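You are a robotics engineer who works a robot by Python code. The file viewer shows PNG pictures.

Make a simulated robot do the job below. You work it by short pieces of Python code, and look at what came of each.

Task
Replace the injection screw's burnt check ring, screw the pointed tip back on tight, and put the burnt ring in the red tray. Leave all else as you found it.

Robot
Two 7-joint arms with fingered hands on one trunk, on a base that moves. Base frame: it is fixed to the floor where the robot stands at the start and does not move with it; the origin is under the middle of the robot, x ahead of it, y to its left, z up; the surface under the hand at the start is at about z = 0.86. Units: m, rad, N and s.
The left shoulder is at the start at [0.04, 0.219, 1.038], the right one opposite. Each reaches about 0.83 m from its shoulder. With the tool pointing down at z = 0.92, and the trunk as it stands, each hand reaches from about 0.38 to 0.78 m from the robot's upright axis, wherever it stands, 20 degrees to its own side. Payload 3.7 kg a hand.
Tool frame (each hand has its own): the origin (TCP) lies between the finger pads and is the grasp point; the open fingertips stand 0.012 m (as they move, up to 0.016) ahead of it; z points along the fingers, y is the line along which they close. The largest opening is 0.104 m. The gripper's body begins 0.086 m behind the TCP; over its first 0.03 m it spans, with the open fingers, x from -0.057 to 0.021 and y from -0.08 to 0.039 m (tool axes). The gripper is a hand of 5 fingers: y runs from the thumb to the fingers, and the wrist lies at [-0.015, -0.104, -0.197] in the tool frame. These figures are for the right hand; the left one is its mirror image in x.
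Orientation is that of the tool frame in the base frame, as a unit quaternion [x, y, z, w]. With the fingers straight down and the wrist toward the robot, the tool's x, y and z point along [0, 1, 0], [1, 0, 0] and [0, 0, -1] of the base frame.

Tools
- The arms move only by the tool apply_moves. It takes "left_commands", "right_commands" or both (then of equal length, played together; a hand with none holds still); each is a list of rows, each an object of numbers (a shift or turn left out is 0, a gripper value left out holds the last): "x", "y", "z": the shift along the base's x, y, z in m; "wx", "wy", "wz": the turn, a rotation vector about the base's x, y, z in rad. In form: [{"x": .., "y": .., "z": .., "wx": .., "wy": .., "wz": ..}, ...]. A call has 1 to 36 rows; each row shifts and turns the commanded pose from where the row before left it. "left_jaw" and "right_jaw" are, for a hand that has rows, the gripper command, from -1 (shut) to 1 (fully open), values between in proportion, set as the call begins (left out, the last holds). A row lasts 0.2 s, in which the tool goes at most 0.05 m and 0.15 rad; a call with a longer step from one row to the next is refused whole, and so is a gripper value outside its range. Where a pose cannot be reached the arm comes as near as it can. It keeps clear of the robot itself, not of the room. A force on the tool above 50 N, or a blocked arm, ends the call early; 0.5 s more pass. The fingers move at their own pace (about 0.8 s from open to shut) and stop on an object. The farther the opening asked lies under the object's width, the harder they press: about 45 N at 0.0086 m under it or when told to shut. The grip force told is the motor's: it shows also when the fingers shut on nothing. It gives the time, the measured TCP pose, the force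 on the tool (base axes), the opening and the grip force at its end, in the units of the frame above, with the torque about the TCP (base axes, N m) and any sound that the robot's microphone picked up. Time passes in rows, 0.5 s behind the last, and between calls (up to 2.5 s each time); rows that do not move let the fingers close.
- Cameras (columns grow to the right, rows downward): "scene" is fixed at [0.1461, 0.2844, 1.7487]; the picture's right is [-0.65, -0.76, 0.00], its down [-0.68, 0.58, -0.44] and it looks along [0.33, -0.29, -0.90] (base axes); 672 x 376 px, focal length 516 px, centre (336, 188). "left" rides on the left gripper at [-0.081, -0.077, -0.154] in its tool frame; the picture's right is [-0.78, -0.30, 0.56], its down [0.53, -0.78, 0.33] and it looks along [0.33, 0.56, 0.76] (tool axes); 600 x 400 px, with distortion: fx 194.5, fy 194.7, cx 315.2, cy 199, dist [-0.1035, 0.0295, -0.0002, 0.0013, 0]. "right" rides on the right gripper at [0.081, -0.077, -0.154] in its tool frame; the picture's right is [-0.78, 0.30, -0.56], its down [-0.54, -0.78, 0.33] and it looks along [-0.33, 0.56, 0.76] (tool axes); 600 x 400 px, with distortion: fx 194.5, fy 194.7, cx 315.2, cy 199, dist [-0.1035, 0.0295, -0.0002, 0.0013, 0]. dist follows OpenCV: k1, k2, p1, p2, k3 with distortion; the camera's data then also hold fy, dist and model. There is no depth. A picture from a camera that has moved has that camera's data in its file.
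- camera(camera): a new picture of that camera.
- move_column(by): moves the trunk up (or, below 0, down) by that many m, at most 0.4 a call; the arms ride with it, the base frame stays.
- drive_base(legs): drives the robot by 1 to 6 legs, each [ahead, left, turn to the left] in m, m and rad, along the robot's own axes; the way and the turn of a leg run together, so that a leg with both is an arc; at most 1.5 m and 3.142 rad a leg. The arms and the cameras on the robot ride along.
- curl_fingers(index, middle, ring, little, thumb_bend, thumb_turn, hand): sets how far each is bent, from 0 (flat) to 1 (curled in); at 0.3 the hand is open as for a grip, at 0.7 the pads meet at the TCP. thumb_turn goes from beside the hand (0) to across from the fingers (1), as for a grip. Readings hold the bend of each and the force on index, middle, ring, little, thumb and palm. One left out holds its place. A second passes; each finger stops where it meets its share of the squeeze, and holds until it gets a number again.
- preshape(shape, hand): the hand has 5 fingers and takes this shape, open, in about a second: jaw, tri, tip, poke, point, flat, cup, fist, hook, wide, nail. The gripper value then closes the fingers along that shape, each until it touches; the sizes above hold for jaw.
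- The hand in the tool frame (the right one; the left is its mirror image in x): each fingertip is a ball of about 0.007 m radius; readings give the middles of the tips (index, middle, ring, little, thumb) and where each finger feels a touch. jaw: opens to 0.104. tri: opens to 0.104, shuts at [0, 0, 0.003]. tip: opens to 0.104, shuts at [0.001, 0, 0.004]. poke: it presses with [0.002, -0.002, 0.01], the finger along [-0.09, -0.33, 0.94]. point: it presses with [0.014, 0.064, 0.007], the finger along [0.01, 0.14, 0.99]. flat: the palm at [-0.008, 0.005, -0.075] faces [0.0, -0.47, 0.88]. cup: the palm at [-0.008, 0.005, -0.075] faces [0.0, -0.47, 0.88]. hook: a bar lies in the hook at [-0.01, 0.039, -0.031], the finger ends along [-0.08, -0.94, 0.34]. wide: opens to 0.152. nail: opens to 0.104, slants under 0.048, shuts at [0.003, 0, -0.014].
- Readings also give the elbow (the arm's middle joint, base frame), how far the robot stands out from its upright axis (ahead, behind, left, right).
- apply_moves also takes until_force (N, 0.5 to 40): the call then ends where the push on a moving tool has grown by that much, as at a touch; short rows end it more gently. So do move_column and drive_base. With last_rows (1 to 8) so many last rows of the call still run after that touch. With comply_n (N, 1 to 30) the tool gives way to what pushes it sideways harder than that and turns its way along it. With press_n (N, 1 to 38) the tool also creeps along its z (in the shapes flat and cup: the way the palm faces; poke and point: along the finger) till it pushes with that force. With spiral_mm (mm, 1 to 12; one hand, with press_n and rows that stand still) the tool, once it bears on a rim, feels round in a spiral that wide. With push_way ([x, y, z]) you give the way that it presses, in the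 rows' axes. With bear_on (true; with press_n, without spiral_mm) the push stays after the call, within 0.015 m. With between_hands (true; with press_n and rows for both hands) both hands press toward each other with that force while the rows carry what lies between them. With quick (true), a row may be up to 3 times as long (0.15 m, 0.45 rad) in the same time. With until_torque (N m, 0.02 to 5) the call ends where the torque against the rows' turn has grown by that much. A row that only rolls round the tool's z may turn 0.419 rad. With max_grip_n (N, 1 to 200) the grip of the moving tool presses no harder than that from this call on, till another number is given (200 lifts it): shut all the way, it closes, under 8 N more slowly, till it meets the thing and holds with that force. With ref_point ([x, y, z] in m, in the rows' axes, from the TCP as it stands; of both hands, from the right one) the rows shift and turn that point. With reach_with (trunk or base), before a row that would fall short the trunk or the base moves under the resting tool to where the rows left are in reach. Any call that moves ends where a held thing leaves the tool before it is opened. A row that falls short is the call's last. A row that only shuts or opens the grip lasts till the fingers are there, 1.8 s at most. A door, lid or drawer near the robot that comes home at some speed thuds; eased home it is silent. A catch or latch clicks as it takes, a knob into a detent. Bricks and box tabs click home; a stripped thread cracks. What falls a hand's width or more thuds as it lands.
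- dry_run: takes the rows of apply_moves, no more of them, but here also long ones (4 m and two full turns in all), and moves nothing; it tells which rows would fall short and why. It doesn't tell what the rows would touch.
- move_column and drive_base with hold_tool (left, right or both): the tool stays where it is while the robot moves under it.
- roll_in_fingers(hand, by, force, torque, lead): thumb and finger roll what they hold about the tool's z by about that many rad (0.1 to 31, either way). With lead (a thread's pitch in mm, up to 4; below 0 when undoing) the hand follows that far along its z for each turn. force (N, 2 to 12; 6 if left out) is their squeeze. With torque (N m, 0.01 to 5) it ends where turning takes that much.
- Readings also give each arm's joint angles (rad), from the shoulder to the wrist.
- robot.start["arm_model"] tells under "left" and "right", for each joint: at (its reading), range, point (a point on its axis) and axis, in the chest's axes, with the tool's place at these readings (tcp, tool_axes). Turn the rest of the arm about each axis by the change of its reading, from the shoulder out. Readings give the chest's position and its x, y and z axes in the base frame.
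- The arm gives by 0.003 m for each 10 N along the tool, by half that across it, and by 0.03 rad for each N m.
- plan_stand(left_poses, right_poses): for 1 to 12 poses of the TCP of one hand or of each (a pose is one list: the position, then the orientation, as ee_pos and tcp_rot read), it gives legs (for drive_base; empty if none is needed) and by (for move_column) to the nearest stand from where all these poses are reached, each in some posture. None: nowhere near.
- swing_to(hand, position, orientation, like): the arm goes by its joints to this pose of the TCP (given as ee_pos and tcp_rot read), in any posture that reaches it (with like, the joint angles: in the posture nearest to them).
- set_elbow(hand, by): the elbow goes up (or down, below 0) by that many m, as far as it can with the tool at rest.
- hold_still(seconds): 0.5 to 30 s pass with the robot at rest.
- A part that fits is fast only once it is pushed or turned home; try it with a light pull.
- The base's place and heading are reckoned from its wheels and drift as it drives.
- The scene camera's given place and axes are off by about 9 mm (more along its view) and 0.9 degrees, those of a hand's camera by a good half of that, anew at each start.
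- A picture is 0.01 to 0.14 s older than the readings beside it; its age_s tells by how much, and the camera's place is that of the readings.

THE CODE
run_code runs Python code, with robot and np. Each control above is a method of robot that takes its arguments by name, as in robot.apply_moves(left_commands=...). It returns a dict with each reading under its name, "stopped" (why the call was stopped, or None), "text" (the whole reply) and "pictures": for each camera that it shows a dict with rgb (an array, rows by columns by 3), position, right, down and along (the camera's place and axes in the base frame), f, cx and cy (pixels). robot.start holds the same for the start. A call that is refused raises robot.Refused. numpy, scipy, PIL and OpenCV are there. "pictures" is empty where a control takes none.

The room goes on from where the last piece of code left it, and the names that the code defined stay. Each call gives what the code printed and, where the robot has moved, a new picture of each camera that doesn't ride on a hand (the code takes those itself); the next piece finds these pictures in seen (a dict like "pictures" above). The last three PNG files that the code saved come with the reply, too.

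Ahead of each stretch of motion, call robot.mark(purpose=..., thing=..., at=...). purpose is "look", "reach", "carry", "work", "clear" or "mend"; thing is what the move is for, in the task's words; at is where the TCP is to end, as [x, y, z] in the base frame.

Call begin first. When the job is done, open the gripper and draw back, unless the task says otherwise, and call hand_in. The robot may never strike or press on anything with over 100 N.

Request:
begin()

```text
The code runs in /workdir/runs/start0.
clock: 0.0
left_ee_pos: [0.4798, 0.3648, 1.192]
left_tcp_rot: [0.707, 0.707, -0.001, 0.001]
left_wrist_force: [-0.1, 0.5, -0.6]
left_torque: [-0.01, 0.02, 0.05]
left_grip_width: 0.1038
left_grasp_force: 0.1
left_shape: jaw
left_bend: [0.3, 0.3, 0.3, 0.3, 0.3, 0.97]
left_finger forces: [0.1, 0.0, 0.0, 0.0, 0.1, 0.0]
left_fingertips: [[-0.0063, 0.0582, 0.0036], [0.0109, 0.0583, 0.004], [0.0283, 0.0589, -0.0006], [0.0432, 0.0567, -0.0182], [-0.0002, -0.0588, 0.0025]]
left_joint angles: [1.993, 0.843, -0.888, 1.29, 1.26, -2.011, 0.326]
left_elbow: [0.2378, 0.4459, 1.1402]
right_ee_pos: [0.3591, -0.0391, 1.2051]
right_tcp_rot: [0.708, 0.706, -0.001, -0.001]
right_wrist_force: [0.1, -0.3, 0.5]
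right_torque: [0.0, -0.01, 0.03]
right_grip_width: 0.1036
right_grasp_force: 0.1
right_shape: jaw
right_bend: [0.3, 0.3, 0.3, 0.3, 0.3, 0.97]
right_finger forces: [0.1, 0.0, 0.1, 0.0, 0.0, 0.0]
right_fingertips: [[0.0059, 0.0575, 0.0031], [-0.0107, 0.0587, 0.004], [-0.028, 0.0595, 0.0008], [-0.043, 0.0574, -0.019], [0.0003, -0.0588, 0.0015]]
right_joint angles: [2.311, 0.337, -1.157, 1.606, -1.456, 2.011, -1.827]
right_elbow: [0.2605, -0.3084, 1.2483]
trunk travel left (down, up): [-0.275, 0.196]
robot x, y, heading: [-0.0006, 0.0026, 0.0]
stands out: [0.556, 0.409, 0.522, 0.377]
chest position: [0.0017, 0.0016, 1.0378]
chest axes: [[1.0, 0.0, -0.0013], [0.0, 1.0, -0.0013], [0.0013, 0.0013, 1.0]]
at 0 s; pictures: scene
```

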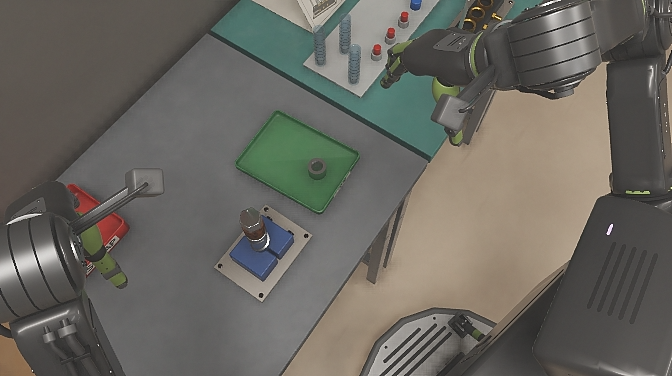

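```python
from PIL import Image
import cv2, json
print(robot.start.keys())
print(robot.start['text'])
P={}
for c in ['scene','left','right']:
    r=robot.camera(camera=c)
    p=r['pictures'][c]; P[c]=p
    print(c,{k:v for k,v in p.items() if k!='rgb'})
im=Image.fromarray(P['scene']['rgb']).crop((190,90,380,320)).resize((190*5,230*5),Image.LANCZOS); im.save('s0.png')
Image.fromarray(P['left']['rgb']).resize((1200,800),Image.LANCZOS).save('l0.png')
Image.fromarray(P['right']['rgb']).resize((1200,800),Image.LANCZOS).save('r0.png')
print(robot.start['arm_model'])
```

```text
dict_keys(['stopped', 'text', 'clock', 'left_ee_pos', 'left_tcp_rot', 'left_wrist_force', 'left_torque', 'left_grip_width', 'left_grasp_force', 'left_shape', 'left_bend', 'left_finger forces', 'left_fingertips', 'left_joint angles', 'left_elbow', 'right_ee_pos', 'right_tcp_rot', 'right_wrist_force', 'right_torque', 'right_grip_width', 'right_grasp_force', 'right_shape', 'right_bend', 'right_finger forces', 'right_fingertips', 'right_joint angles', 'right_elbow', 'trunk travel left (down, up)', 'robot x, y, heading', 'stands out', 'chest position', 'chest axes', 'pictures', 'arm_model'])
clock: 0.0
left_ee_pos: [0.4798, 0.3648, 1.192]
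left_tcp_rot: [0.707, 0.707, -0.001, 0.001]
left_wrist_force: [-0.1, 0.5, -0.6]
left_torque: [-0.01, 0.02, 0.05]
left_grip_width: 0.1038
left_grasp_force: 0.1
left_shape: jaw
left_bend: [0.3, 0.3, 0.3, 0.3, 0.3, 0.97]
left_finger forces: [0.1, 0.0, 0.0, 0.0, 0.1, 0.0]
left_fingertips: [[-0.0063, 0.0582, 0.0036], [0.0109, 0.0583, 0.004], [0.0283, 0.0589, -0.0006], [0.0432, 0.0567, -0.0182], [-0.0002, -0.0588, 0.0025]]
left_joint angles: [1.993, 0.843, -0.888, 1.29, 1.26, -2.011, 0.326]
left_elbow: [0.2378, 0.4459, 1.1402]
right_ee_pos: [0.3591, -0.0391, 1.2051]
right_tcp_rot: [0.708, 0.706, -0.001, -0.001]
right_wrist_force: [0.1, -0.3, 0.5]
right_torque: [0.0, -0.01, 0.03]
right_grip_width: 0.1036
right_grasp_force: 0.1
right_shape: jaw
right_bend: [0.3, 0.3, 0.3, 0.3, 0.3, 0.97]
right_finger forces: [0.1, 0.0, 0.1, 0.0, 0.0, 0.0]
right_fingertips: [[0.0059, 0.0575, 0.0031], [-0.0107, 0.0587, 0.004], [-0.028, 0.0595, 0.0008], [-0.043, 0.0574, -0.019], [0.0003, -0.0588, 0.0015]]
right_joint angles: [2.311, 0.337, -1.157, 1.606, -1.456, 2.011, -1.827]
right_elbow: [0.2605, -0.3084, 1.2483]
trunk travel left (down, up): [-0.275, 0.196]
robot x, y, heading: [-0.0006, 0.0026, 0.0]
stands out: [0.556, 0.409, 0.522, 0.377]
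chest position: [0.0017, 0.0016, 1.0378]
chest axes: [[1.0, 0.0, -0.0013], [0.0, 1.0, -0.0013], [0.0013, 0.0013, 1.0]]
scene {'position': array([0.1461, 0.2844, 1.7487]), 'right': array([-0.6504, -0.7596,  0.    ]), 'down': array([-0.6826,  0.5845, -0.4387]), 'along': array([ 0.3332, -0.2853, -0.8986]), 'f': 516.5, 'cx': 336.0, 'cy': 188.0, 'age_s': 0.103}
left {'position': array([0.4034, 0.283 , 1.3465]), 'right': array([-0.2967, -0.7771, -0.5551]), 'down': array([-0.7772,  0.5343, -0.3326]), 'along': array([ 0.555 ,  0.3327, -0.7624]), 'f': 194.5, 'cx': 315.2, 'cy': 199.0, 'fy': 194.7, 'dist': array([-0.1035,  0.0295, -0.0002,  0.0013,  0.    ]), 'model': 'radial', 'age_s': 0.04}
right {'position': array([0.2814, 0.0432, 1.3585]), 'right': array([ 0.2947, -0.7762,  0.5575]), 'down': array([-0.7782, -0.5336, -0.3314]), 'along': array([ 0.5547, -0.3362, -0.7612]), 'f': 194.5, 'cx': 315.2, 'cy': 199.0, 'fy': 194.7, 'dist': array([-0.1035,  0.0295, -0.0002,  0.0013,  0.    ]), 'model': 'radial', 'age_s': 0.028}
{'left': {'at': [1.99229, 0.84299, -0.8889, 1.2898, 1.26065, -2.01079, 0.3262], 'range': [[-1.15192, 2.96706], [-0.40143, 2.56563], [-2.56563, 2.56563], [0.03491, 2.51327], [-2.86234, 2.86234], [-2.00713, 2.00713], [-3.00197, 3.00197]], 'point': [[0.0387, 0.1493, 0.0008], [0.0387, 0.2178, 0.0009], [0.0964, 0.2888, 0.027], [0.2365, 0.4442, 0.104], [0.2868, 0.4342, 0.185], [0.3719, 0.3764, 0.3555], [0.405, 0.3764, 0.3115]], 'axis': [[0.0, -1.0, -0.0013], [-0.4103, -0.0012, 0.912], [-0.6066, -0.7463, -0.2739], [0.7477, -0.4186, -0.5155], [-0.4277, 0.2903, -0.8561], [-0.2555, -0.9472, -0.1935], [-0.6023, -0.0007, 0.7983]], 'slides': [False, False, False, False, False, False, False], 'tcp': [0.4765, 0.3615, 0.1583], 'tool_axes': [[-0.0004, 1.0, 0.0005], [1.0, 0.0004, 0.0006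], [0.0006, 0.0005, -1.0]]}, 'right': {'at': [2.31082, 0.3372, -1.15663, 1.6064, -1.45526, 2.01027, -1.82736], 'range': [[-1.15192, 2.96706], [-0.40143, 2.56563], [-2.56563, 2.56563], [0.03491, 2.51327], [-2.86234, 2.86234], [-2.00713, 2.00713], [-3.00197, 3.00197]], 'point': [[0.0387, -0.152, 0.0004], [0.0387, -0.2205, 0.0003], [0.105, -0.2521, 0.0609], [0.2585, -0.3085, 0.2124], [0.2656, -0.2325, 0.2704], [0.251, -0.0584, 0.3659], [0.2842, -0.0584, 0.322]], 'axis': [[0.0, -1.0, -0.0013], [0.6752, 0.001, -0.7376], [0.6961, -0.3317, 0.6367], [-0.7163, -0.3806, 0.5848], [-0.073, 0.8744, 0.4796], [-0.7719, 0.2549, -0.5824], [0.6026, 0.0015, -0.7981]], 'slides': [False, False, False, False, False, False, False], 'tcp': [0.3557, -0.0431, 0.1688], 'tool_axes': [[0.0001, 1.0, 0.002], [1.0, -0.0001, 0.0009], [0.0009, 0.002, -1.0]]}}
at 0 s; pictures: s0.png, l0.png, r0.png
```

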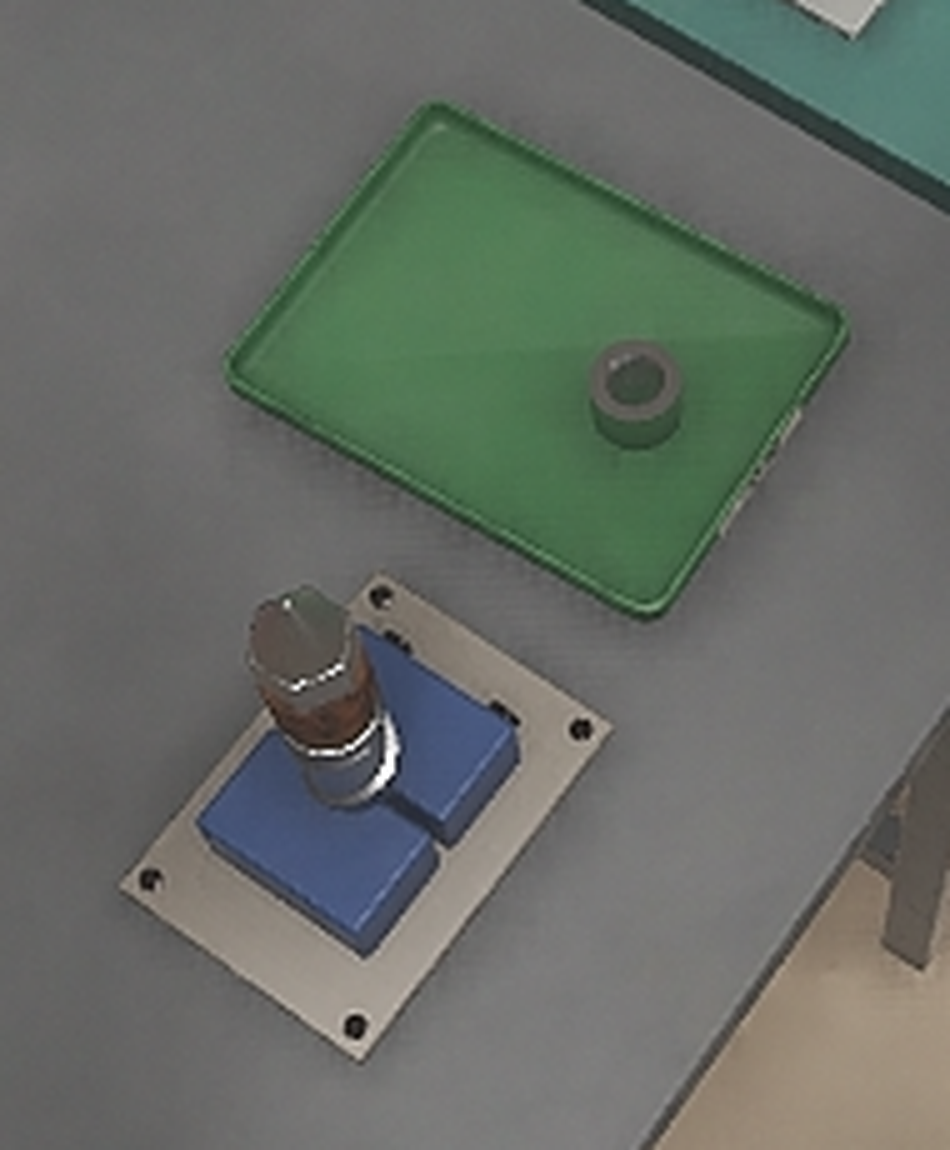

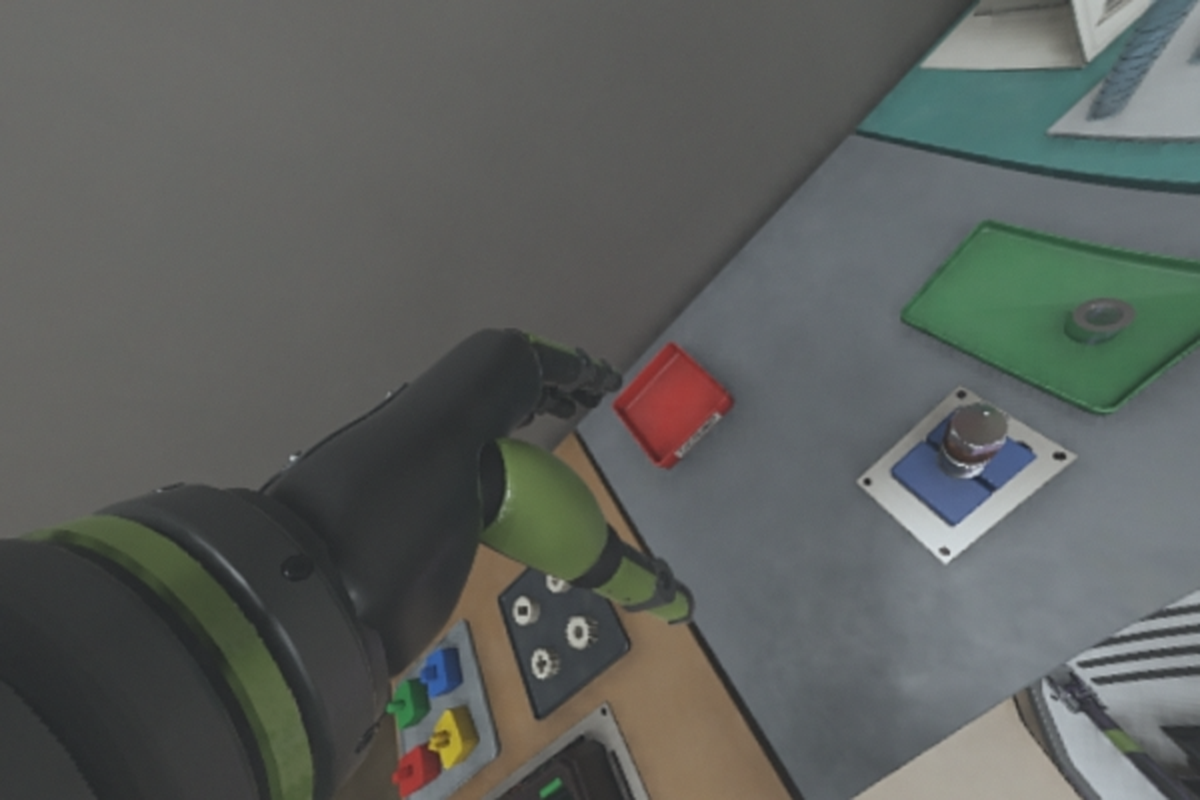

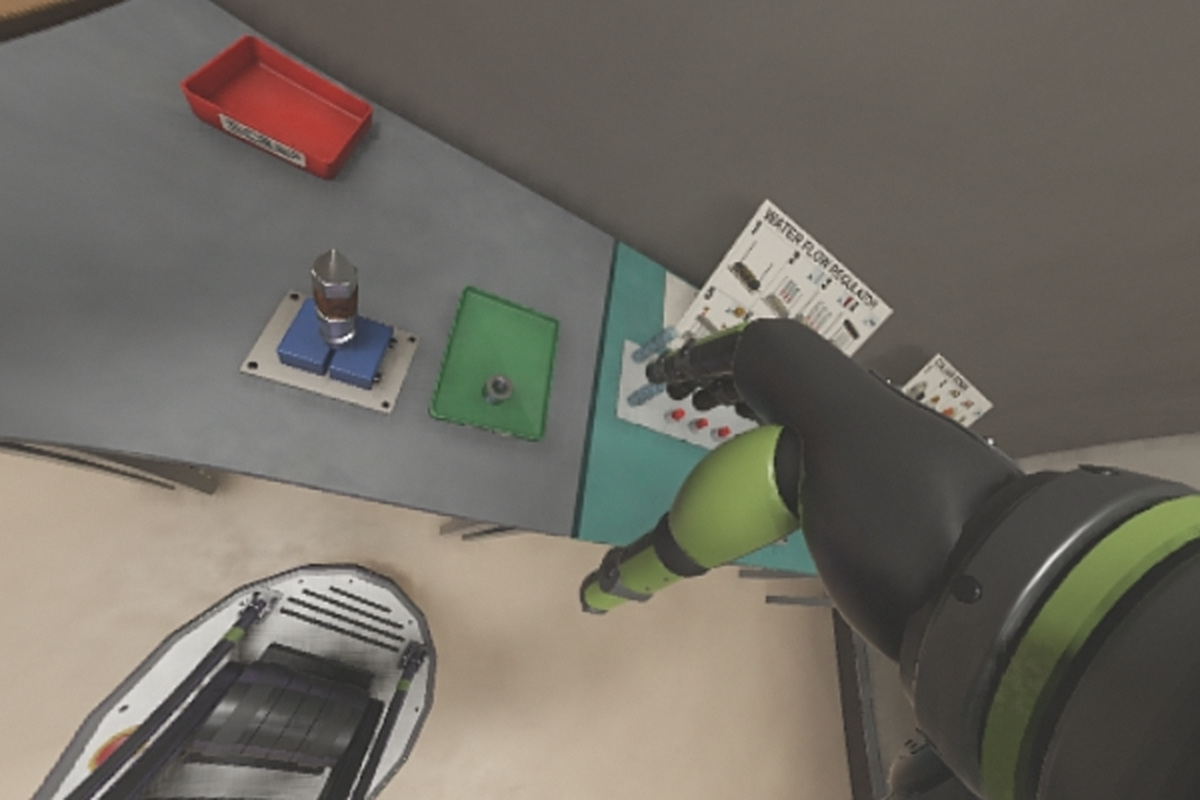

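```python
from scipy.spatial.transform import Rotation as Rot
from PIL import ImageDraw
def K(p):
    return np.array([[p['f'],0,p['cx']],[0,p.get('fy',p['f']),p['cy']],[0,0,1.]])
def Rm(p): return np.array([p['right'],p['down'],p['along']])
def ray(p,u,v):
    d=p.get('dist',None)
    if d is None: n=np.array([(u-p['cx'])/p['f'],(v-p['cy'])/p['f']])
    else: n=cv2.undistortPointsIter(np.array([[[u,v]]],float),K(p),np.array(d,float),None,None,(3,100,1e-9))[0,0]
    w=Rm(p).T@np.array([n[0],n[1],1.]); return np.array(p['position']),w/np.linalg.norm(w)
def onz(p,u,v,z):
    o,w=ray(p,u,v); return o+w*(z-o[2])/w[2]
def proj(p,X):
    X=np.atleast_2d(np.array(X,float)); c=(X-np.array(p['position']))@Rm(p).T
    d=np.array(p.get('dist',np.zeros(5)),float)
    return cv2.projectPoints(c,np.zeros(3),np.zeros(3),K(p),d)[0][:,0]
def tri(obs):
    A=np.zeros((3,3));b=np.zeros(3);rs=[]
    for p,u,v in obs:
        o,w=ray(p,u,v);M=np.eye(3)-np.outer(w,w);A+=M;b+=M@o;rs.append((o,w))
    X=np.linalg.solve(A,b)
    return X,[round(float(np.linalg.norm(np.cross(X-o,w))),4) for o,w in rs]
def zoom(p,box,s,name=None,pts=None,gam=1.0):
    a=p['rgb']
    if gam!=1.0: a=(255*(a/255.)**gam).astype(np.uint8)
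    im=Image.fromarray(a).crop(box).resize(((box[2]-box[0])*s,(box[3]-box[1])*s),Image.BICUBIC)
    d=ImageDraw.Draw(im)
    st=10 if s>=5 else 20
    for u in range((box[0]//st+1)*st,box[2],st):
        x=(u-box[0]+.5)*s; d.line([x,0,x,8],fill='yellow'); d.text((x+2,8),str(u),fill='yellow')
    for v in range((box[1]//st+1)*st,box[3],st):
        y=(v-box[1]+.5)*s; d.line([0,y,8,y],fill='yellow'); d.text((10,y-5),str(v),fill='yellow')
    if pts is not None:
        for u,v in pts:
            x=(u-box[0]+.5)*s;y=(v-box[1]+.5)*s; d.ellipse([x-1.5,y-1.5,x+1.5,y+1.5],fill='cyan')
    if name: im.save(name)
    return im
zoom(P['scene'],(205,195,320,310),9,'a.png')
zoom(P['left'],(420,135,580,290),7,'b.png')
zoom(P['right'],(115,115,285,225),7,'c.png')
```

```text
at 0 s; pictures: a.png, b.png, c.png
```

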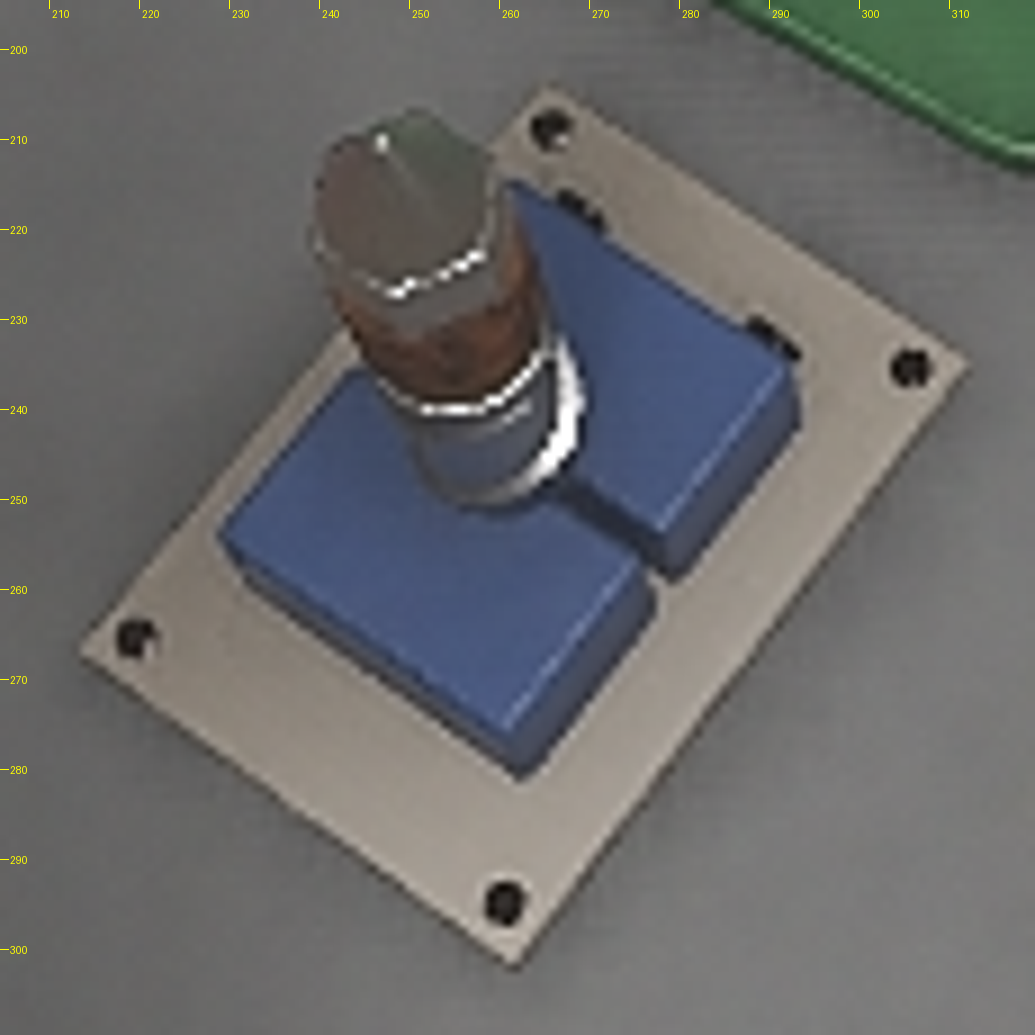

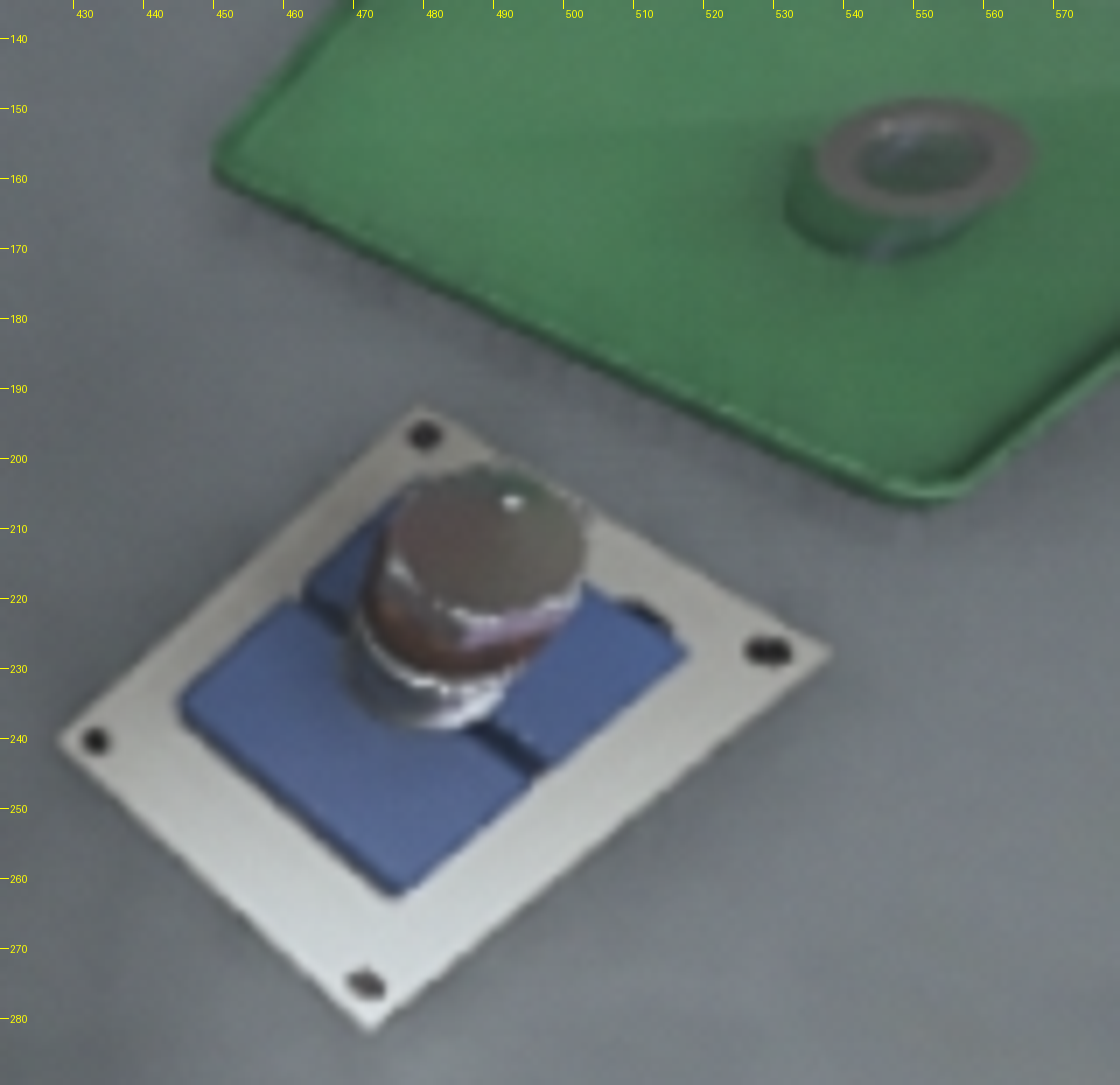

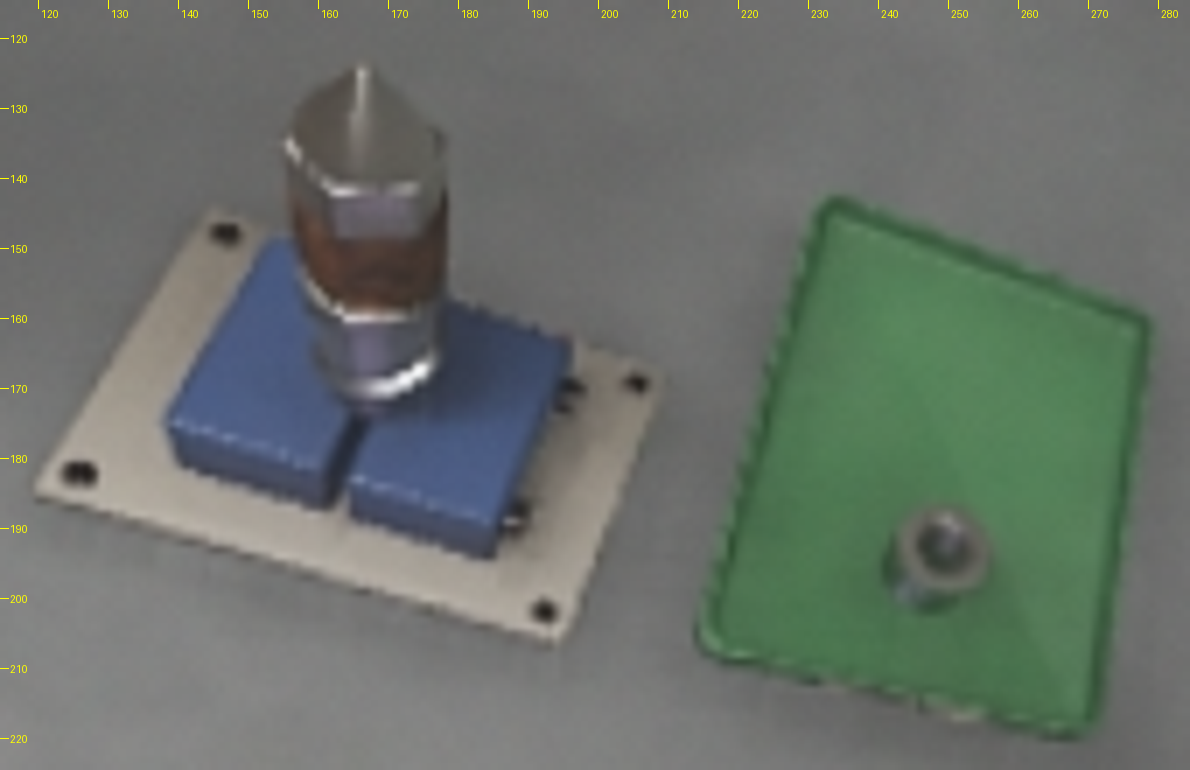

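```python
from scipy.optimize import least_squares
obs0={
'A':{'scene':(265.6,208.7),'left':(480.2,196.6),'right':(205.4,169.2)},
'B':{'scene':(305.6,235.4),'left':(529.2,227.5),'right':(192.2,201.8)},
'C':{'scene':(260.5,294.8),'left':(471.9,275.1),'right':(125.8,182.1)},
'D':{'scene':(219.5,265.3),'left':(433.2,240.4),'right':(146.8,147.8)},
'apex':{'scene':(246.9,210.2),'left':(492.8,206.1),'right':(166.2,123.9)},
'ring':{'scene':(316.7,165.7),'left':(551.6,156.9),'right':(249.1,192.6)},
}
for k,o in obs0.items():
    print(k,*tri([(P[c],*uv) for c,uv in o.items()]))
    print('   LR',*tri([(P[c],*uv) for c,uv in o.items() if c!='scene']))
zoom(P['right'],(80,5,200,100),8,'a.png')
zoom(P['left'],(295,160,380,245),10,'b.png')
zoom(P['scene'],(225,100,370,225),8,'c.png')
```

```text
A [0.51747934 0.13793121 0.87633391] [0.0056, 0.0052, 0.0006]
   LR [0.51746365 0.1396929  0.87074903] [0.0021, 0.0021]
B [0.42962184 0.11499925 0.87656211] [0.0051, 0.0053, 0.0004]
   LR [0.42919011 0.11651677 0.87048583] [0.0023, 0.0023]
C [0.39616537 0.24031869 0.87827724] [0.0038, 0.0045, 0.0013]
   LR [0.39573773 0.24282799 0.87097673] [0.002, 0.002]
D [0.48343596 0.26345846 0.87880547] [0.0043, 0.005, 0.0014]
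   LR [0.48395268 0.2663008  0.8711939 ] [0.0023, 0.0023]
apex [0.45757937 0.18976125 1.05630741] [0.0035, 0.0043, 0.0008]
   LR [0.45731803 0.19128408 1.05386911] [0.0024, 0.0024]
ring [0.51592681 0.01703741 0.89773749] [0.0064, 0.0054, 0.0012]
   LR [0.51488617 0.01900614 0.89486177] [0.0022, 0.0022]
at 0 s; pictures: a.png, b.png, c.png
```

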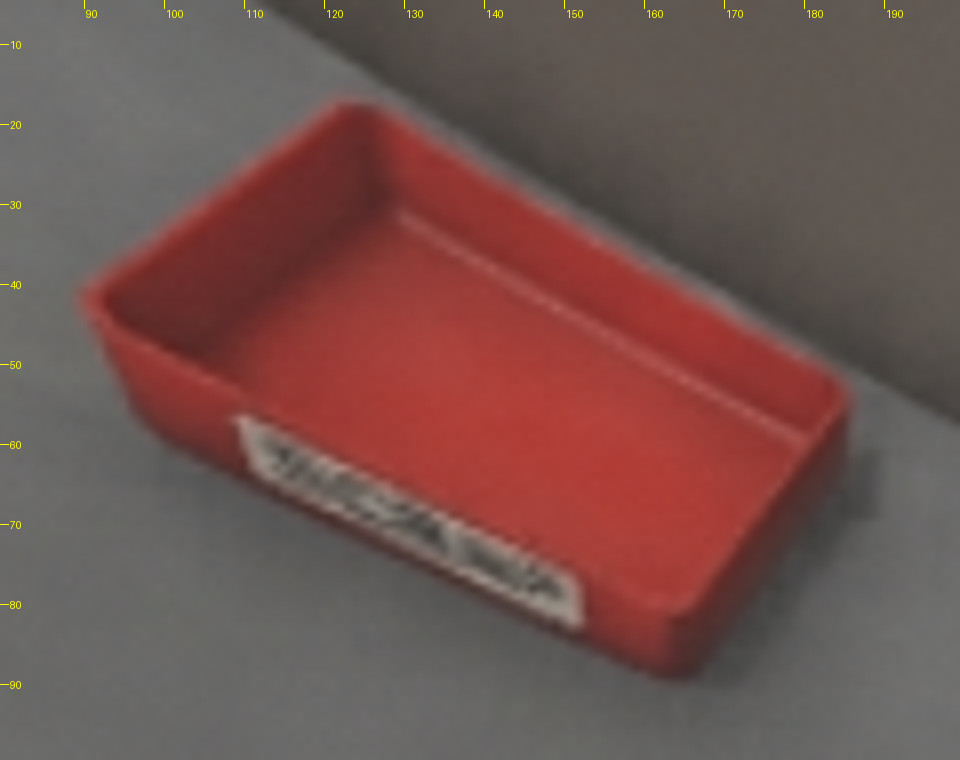

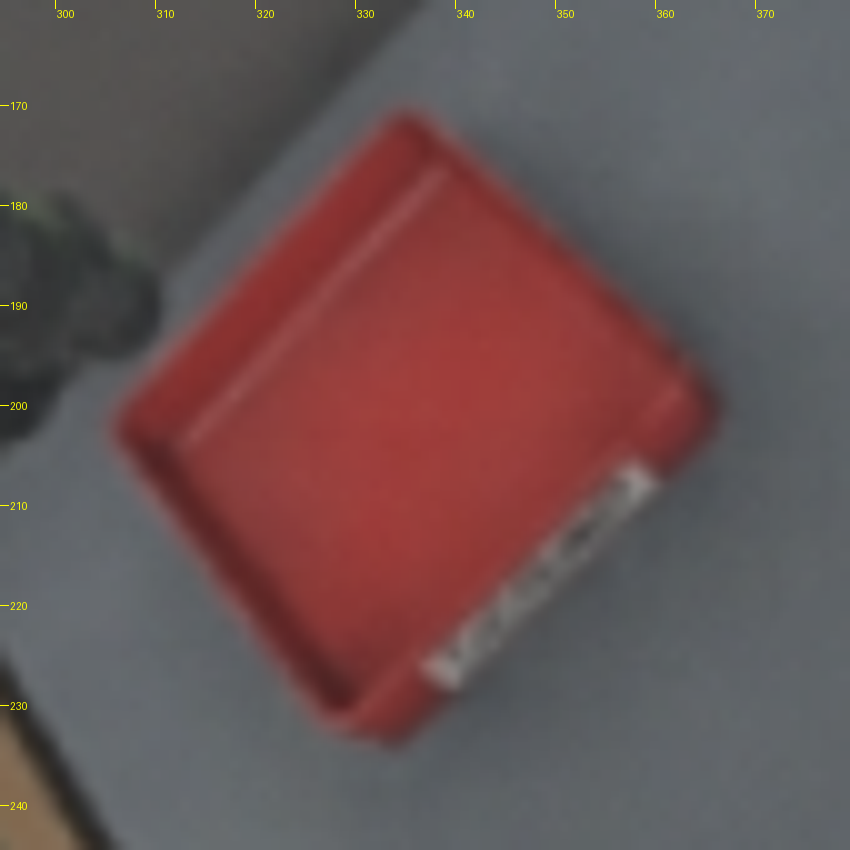

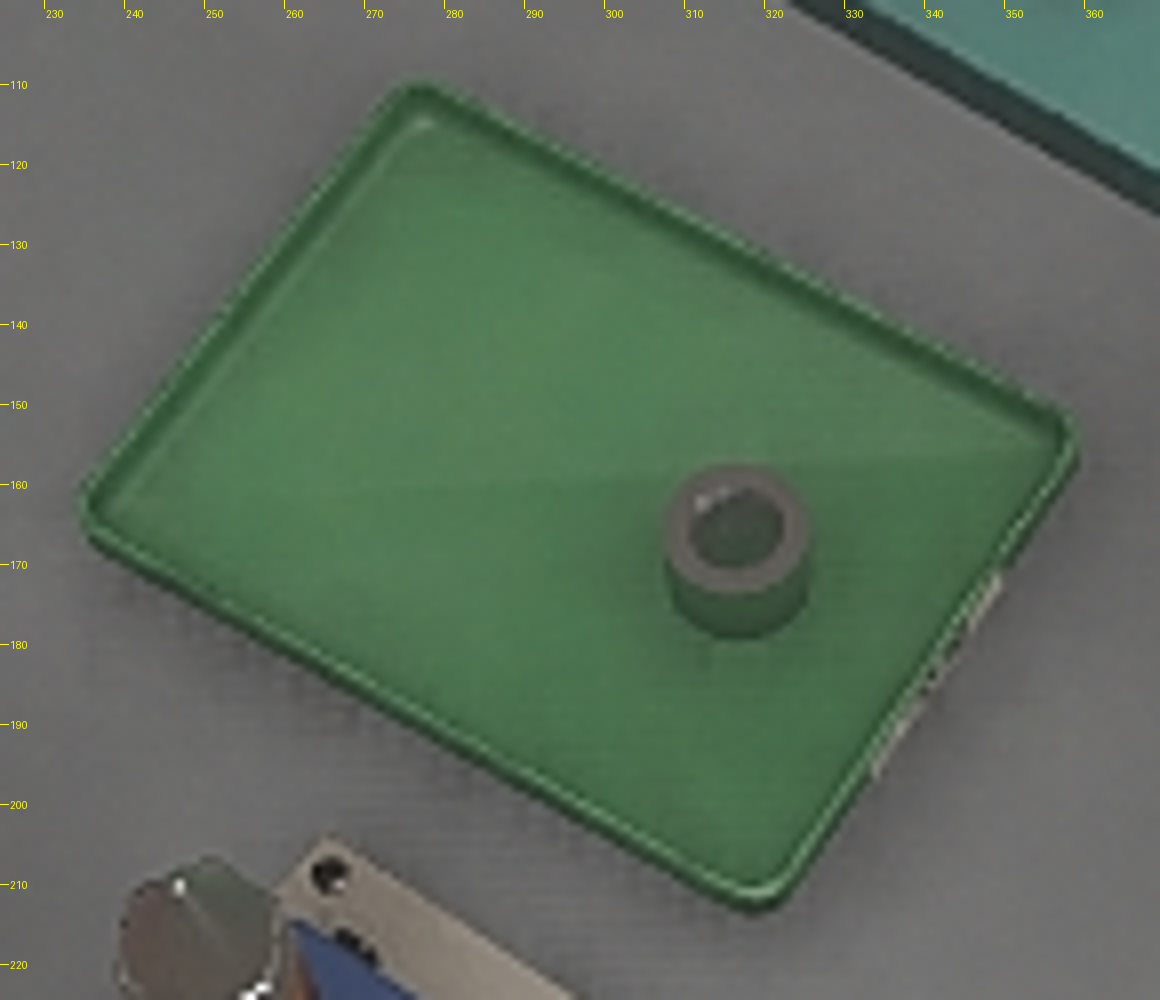

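```python
def pose(r,h): return np.array(r[h+'_ee_pos']),Rot.from_quat(r[h+'_tcp_rot'])
S=robot.start
for h,box,n in [('left',(255,150,365,325),'a.png'),('right',(280,145,400,320),'b.png')]:
    t,R=pose(S,h)
    tips=R.apply(np.array(S[h+'_fingertips']))+t
    uv=proj(P[h],tips); print(h,uv)
    zoom(P[h],box,6,n,pts=uv,gam=0.7)
red={'FL':{'right':(123.2,16.8),'left':(305.5,202.0)},'FR':{'right':(185.5,53),'left':(335,170.5)},'NR':{'right':(163.5,80.5),'left':(363,198)},'NL':{'right':(89.5,41.5),'left':(328,232)}}
for k,o in red.items(): print(k,*tri([(P[c],*uv) for c,uv in o.items()]))
grn={'FL':{'scene':(235,163.5),'left':(450,157.5),'right':(232.8,143)},'NL':{'scene':(319,211.3),'left':(552,204.5),'right':(215,206.5)}}
for k,o in grn.items(): print(k,*tri([(P[c],*uv) for c,uv in o.items() if c!='scene']))
```

```text
left [[305.6321129  188.66907954]
 [294.62533579 196.9065408 ]
 [281.18238588 203.13547946]
 [261.68620932 206.68580813]
 [337.64773366 298.30625087]]
right [[325.74785562 187.98929029]
 [336.31897161 195.41358794]
 [348.91926071 201.85900425]
 [369.88575385 204.68297207]
 [294.40271526 296.575232  ]]
FL [0.73939944 0.51089218 0.90215234] [0.0009, 0.0009]
FR [0.77693379 0.38372623 0.90001718] [0.0027, 0.0027]
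NR [0.64866259 0.35066226 0.89891097] [0.003, 0.003]
NL [0.61314496 0.47416948 0.90554439] [0.002, 0.002]
FL [0.62788405 0.12941649 0.87536821] [0.003, 0.003]
NL [0.4467178  0.06829128 0.8740636 ] [0.0011, 0.0011]
at 0 s; pictures: a.png, b.png
```

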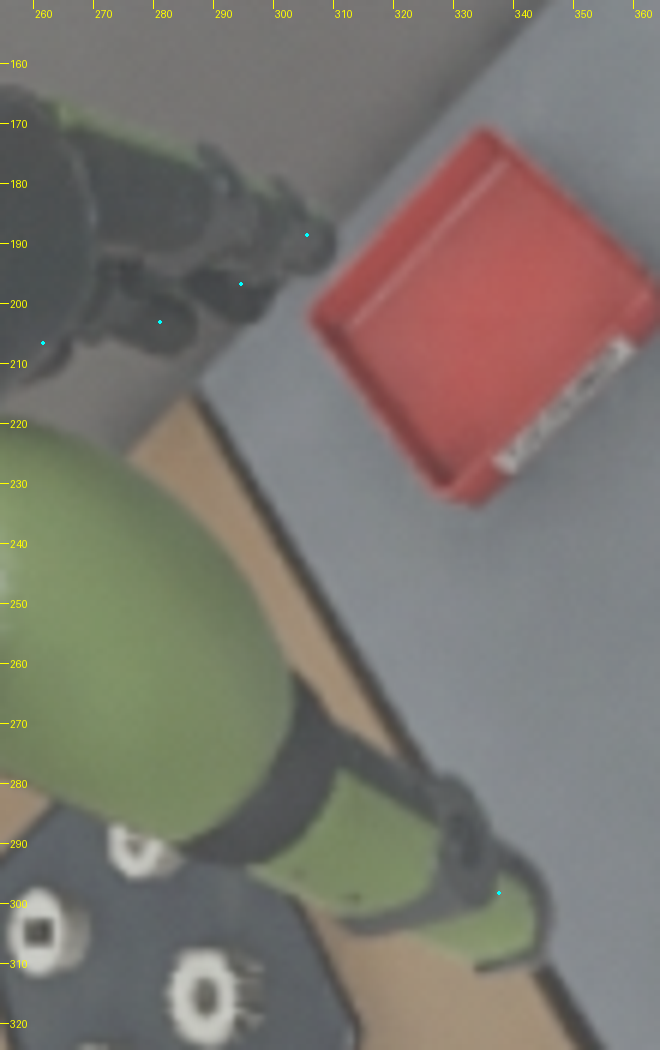

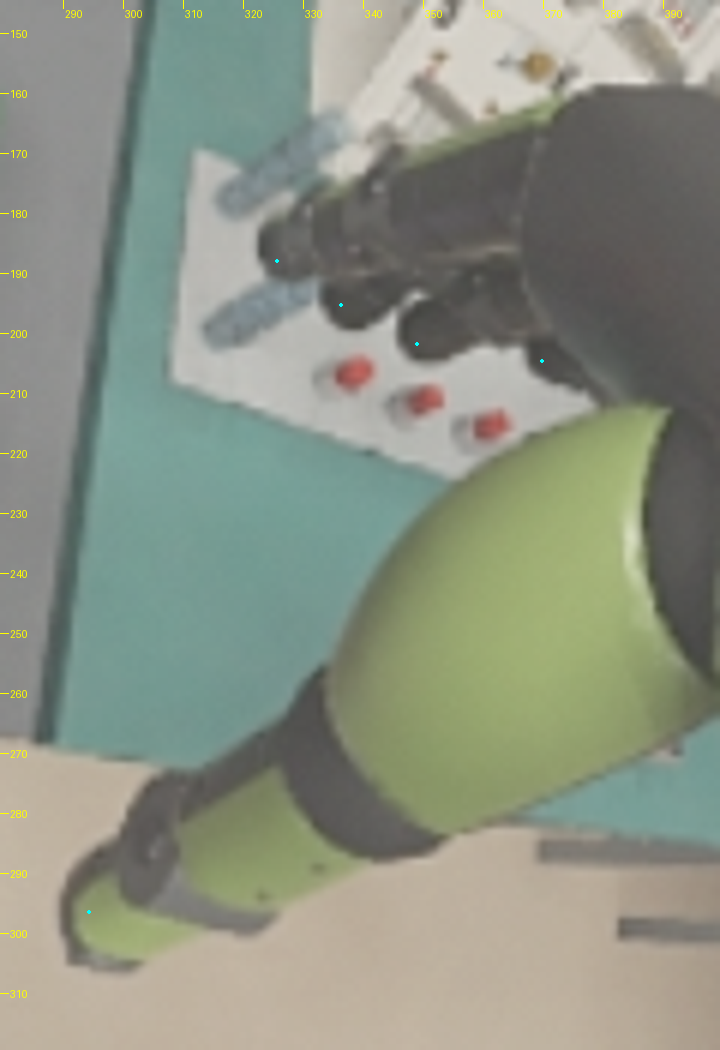

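```python
# views: list of dict(cam, p, obs{name:uv}, known[(X,uv,sig)])
def corr(p,c):
    q=dict(p); R=Rm(p); 
    U,_,Vt=np.linalg.svd(R); R=U@Vt
    q['position']=np.array(p['position'])+R.T@c[:3]
    R2=Rot.from_rotvec(c[3:6]).as_matrix()@R
    q['right'],q['down'],q['along']=R2
    return q
obs0['rFL']=red['FL'];obs0['rFR']=red['FR'];obs0['rNR']=red['NR'];obs0['rNL']=red['NL']
obs0['gFL']=grn['FL'];obs0['gNL']=grn['NL']
sig={k:(1.0 if k[0] in 'rg' and k!='ring' else 0.3) for k in obs0}; sig['apex']=0.6
views=[dict(cam=c,p=P[c],obs={k:o[c] for k,o in obs0.items() if c in o},known=[]) for c in ['scene','left','right']]
for v,uvs in [(views[1],{0:(304.8,189.6),1:(294.3,198),2:(281.5,203),4:(337.3,300.7)}),(views[2],{0:(327.8,185.6),1:(338,193.8),2:(351,199.2),4:(298.3,295.5)})]:
    t,R=pose(S,v['cam']); tips=R.apply(np.array(S[v['cam']+'_fingertips']))+t
    v['known']=[(tips[i],uv,1.2) for i,uv in uvs.items()]
def BA(views,verbose=True):
    names=sorted({k for v in views for k in v['obs']})
    X0=np.array([tri([(v['p'],*v['obs'][k]) for v in views if k in v['obs']])[0] for k in names])
    cams=['scene','left','right']; nv=len(views)
    def unpack(x): return {c:x[6*i:6*i+6] for i,c in enumerate(cams)},x[18:18+6*nv].reshape(nv,6),dict(zip(names,x[18+6*nv:].reshape(-1,3)))
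    def res(x):
        C,V,X=unpack(x); r=[]
        for i,v in enumerate(views):
            q=corr(v['p'],C[v['cam']]+V[i])
            ks=list(v['obs'])
            if ks:
                uv=proj(q,[X[k] for k in ks])
                for k,u in zip(ks,uv): r+=list((u-v['obs'][k])/sig.get(k,0.4))
            q=corr(v['p'],C[v['cam']])
            for Xk,uv,s in v['known']: r+=list((proj(q,Xk)[0]-uv)/s)
            r+=list(V[i]/np.array([4e-4]*3+[1.5e-3]*3))
        r+=list(C['scene']/np.array([.005,.005,.009,.009,.009,.009]))
        for c in ['left','right']: r+=list(C[c]/np.array([.003,.003,.004,.005,.005,.005]))
        z=[X[k][2] for k in 'ABCD']; r+=list((np.array(z)-np.mean(z))/3e-4)
        return np.array(r)
    s=least_squares(res,np.r_[np.zeros(18+6*nv),X0.ravel()],x_scale=1e-3)
    C,V,X=unpack(s.x); cov=np.linalg.inv(s.jac.T@s.jac); sd=np.sqrt(np.diag(cov))[18+6*nv:].reshape(-1,3)
    if verbose:
        print('cost',2*s.cost,len(s.fun)-len(s.x))
        for c in C: print(c,C[c].round(4))
        for k,d in zip(names,sd): print(k,X[k].round(4),d.round(4))
    return C,V,X
C,V,X=BA(views)
Q={c:corr(P[c],C[c]+V[i]) for i,c in enumerate(['scene','left','right'])}
cen=np.mean([X[k] for k in 'ABCD'],0); print('plate centre',cen, np.linalg.norm(X['A']-X['B']),np.linalg.norm(X['A']-X['D']))
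ax=(cen[:2]+X['apex'][:2])/2
# hex corners in the right picture
def circ(c,z,r,n=36,ph=0): 
    a=ph+np.arange(n)*2*np.pi/n; return np.c_[c[0]+r*np.cos(a),c[1]+r*np.sin(a),np.full(n,z)]
zoom(P['right'],(145,118,190,180),18,'a.png',gam=0.8)
zoom(P['scene'],(232,200,277,256),18,'b.png',gam=0.8)
zoom(P['left'],(462,195,512,245),18,'c.png',gam=0.8)
```

```text
cost 10.754319159099328 48
scene [-0.0006 -0.0008  0.0038  0.0105  0.0015  0.001 ]
left [ 0.0003 -0.0006  0.0016 -0.0016  0.0004  0.0014]
right [-0.0027  0.002   0.0009  0.0004 -0.0007 -0.0004]
A [0.5187 0.1394 0.8664] [0.0025 0.0013 0.0056]
B [0.4299 0.1161 0.8664] [0.0019 0.0014 0.0056]
C [0.3963 0.243  0.8664] [0.0016 0.0014 0.0056]
D [0.485  0.2666 0.8664] [0.0022 0.0016 0.0056]
apex [0.4577 0.1914 1.0501] [0.0016 0.0011 0.0033]
gFL [0.6296 0.1287 0.8715] [0.0052 0.0021 0.0087]
gNL [0.4478 0.0684 0.872 ] [0.0024 0.0022 0.007 ]
rFL [0.7418 0.5129 0.8977] [0.0107 0.0096 0.0124]
rFR [0.7796 0.3848 0.8959] [0.0104 0.0056 0.0111]
rNL [0.6157 0.4766 0.8997] [0.0063 0.0072 0.0104]
rNR [0.6511 0.3517 0.8939] [0.0064 0.0041 0.0095]
ring [0.5161 0.0181 0.8909] [0.0026 0.0019 0.0057]
plate centre [0.45745711 0.19129091 0.86641957] 0.09182550686422378 0.13157164390164833
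at 0 s; pictures: a.png, b.png, c.png
```

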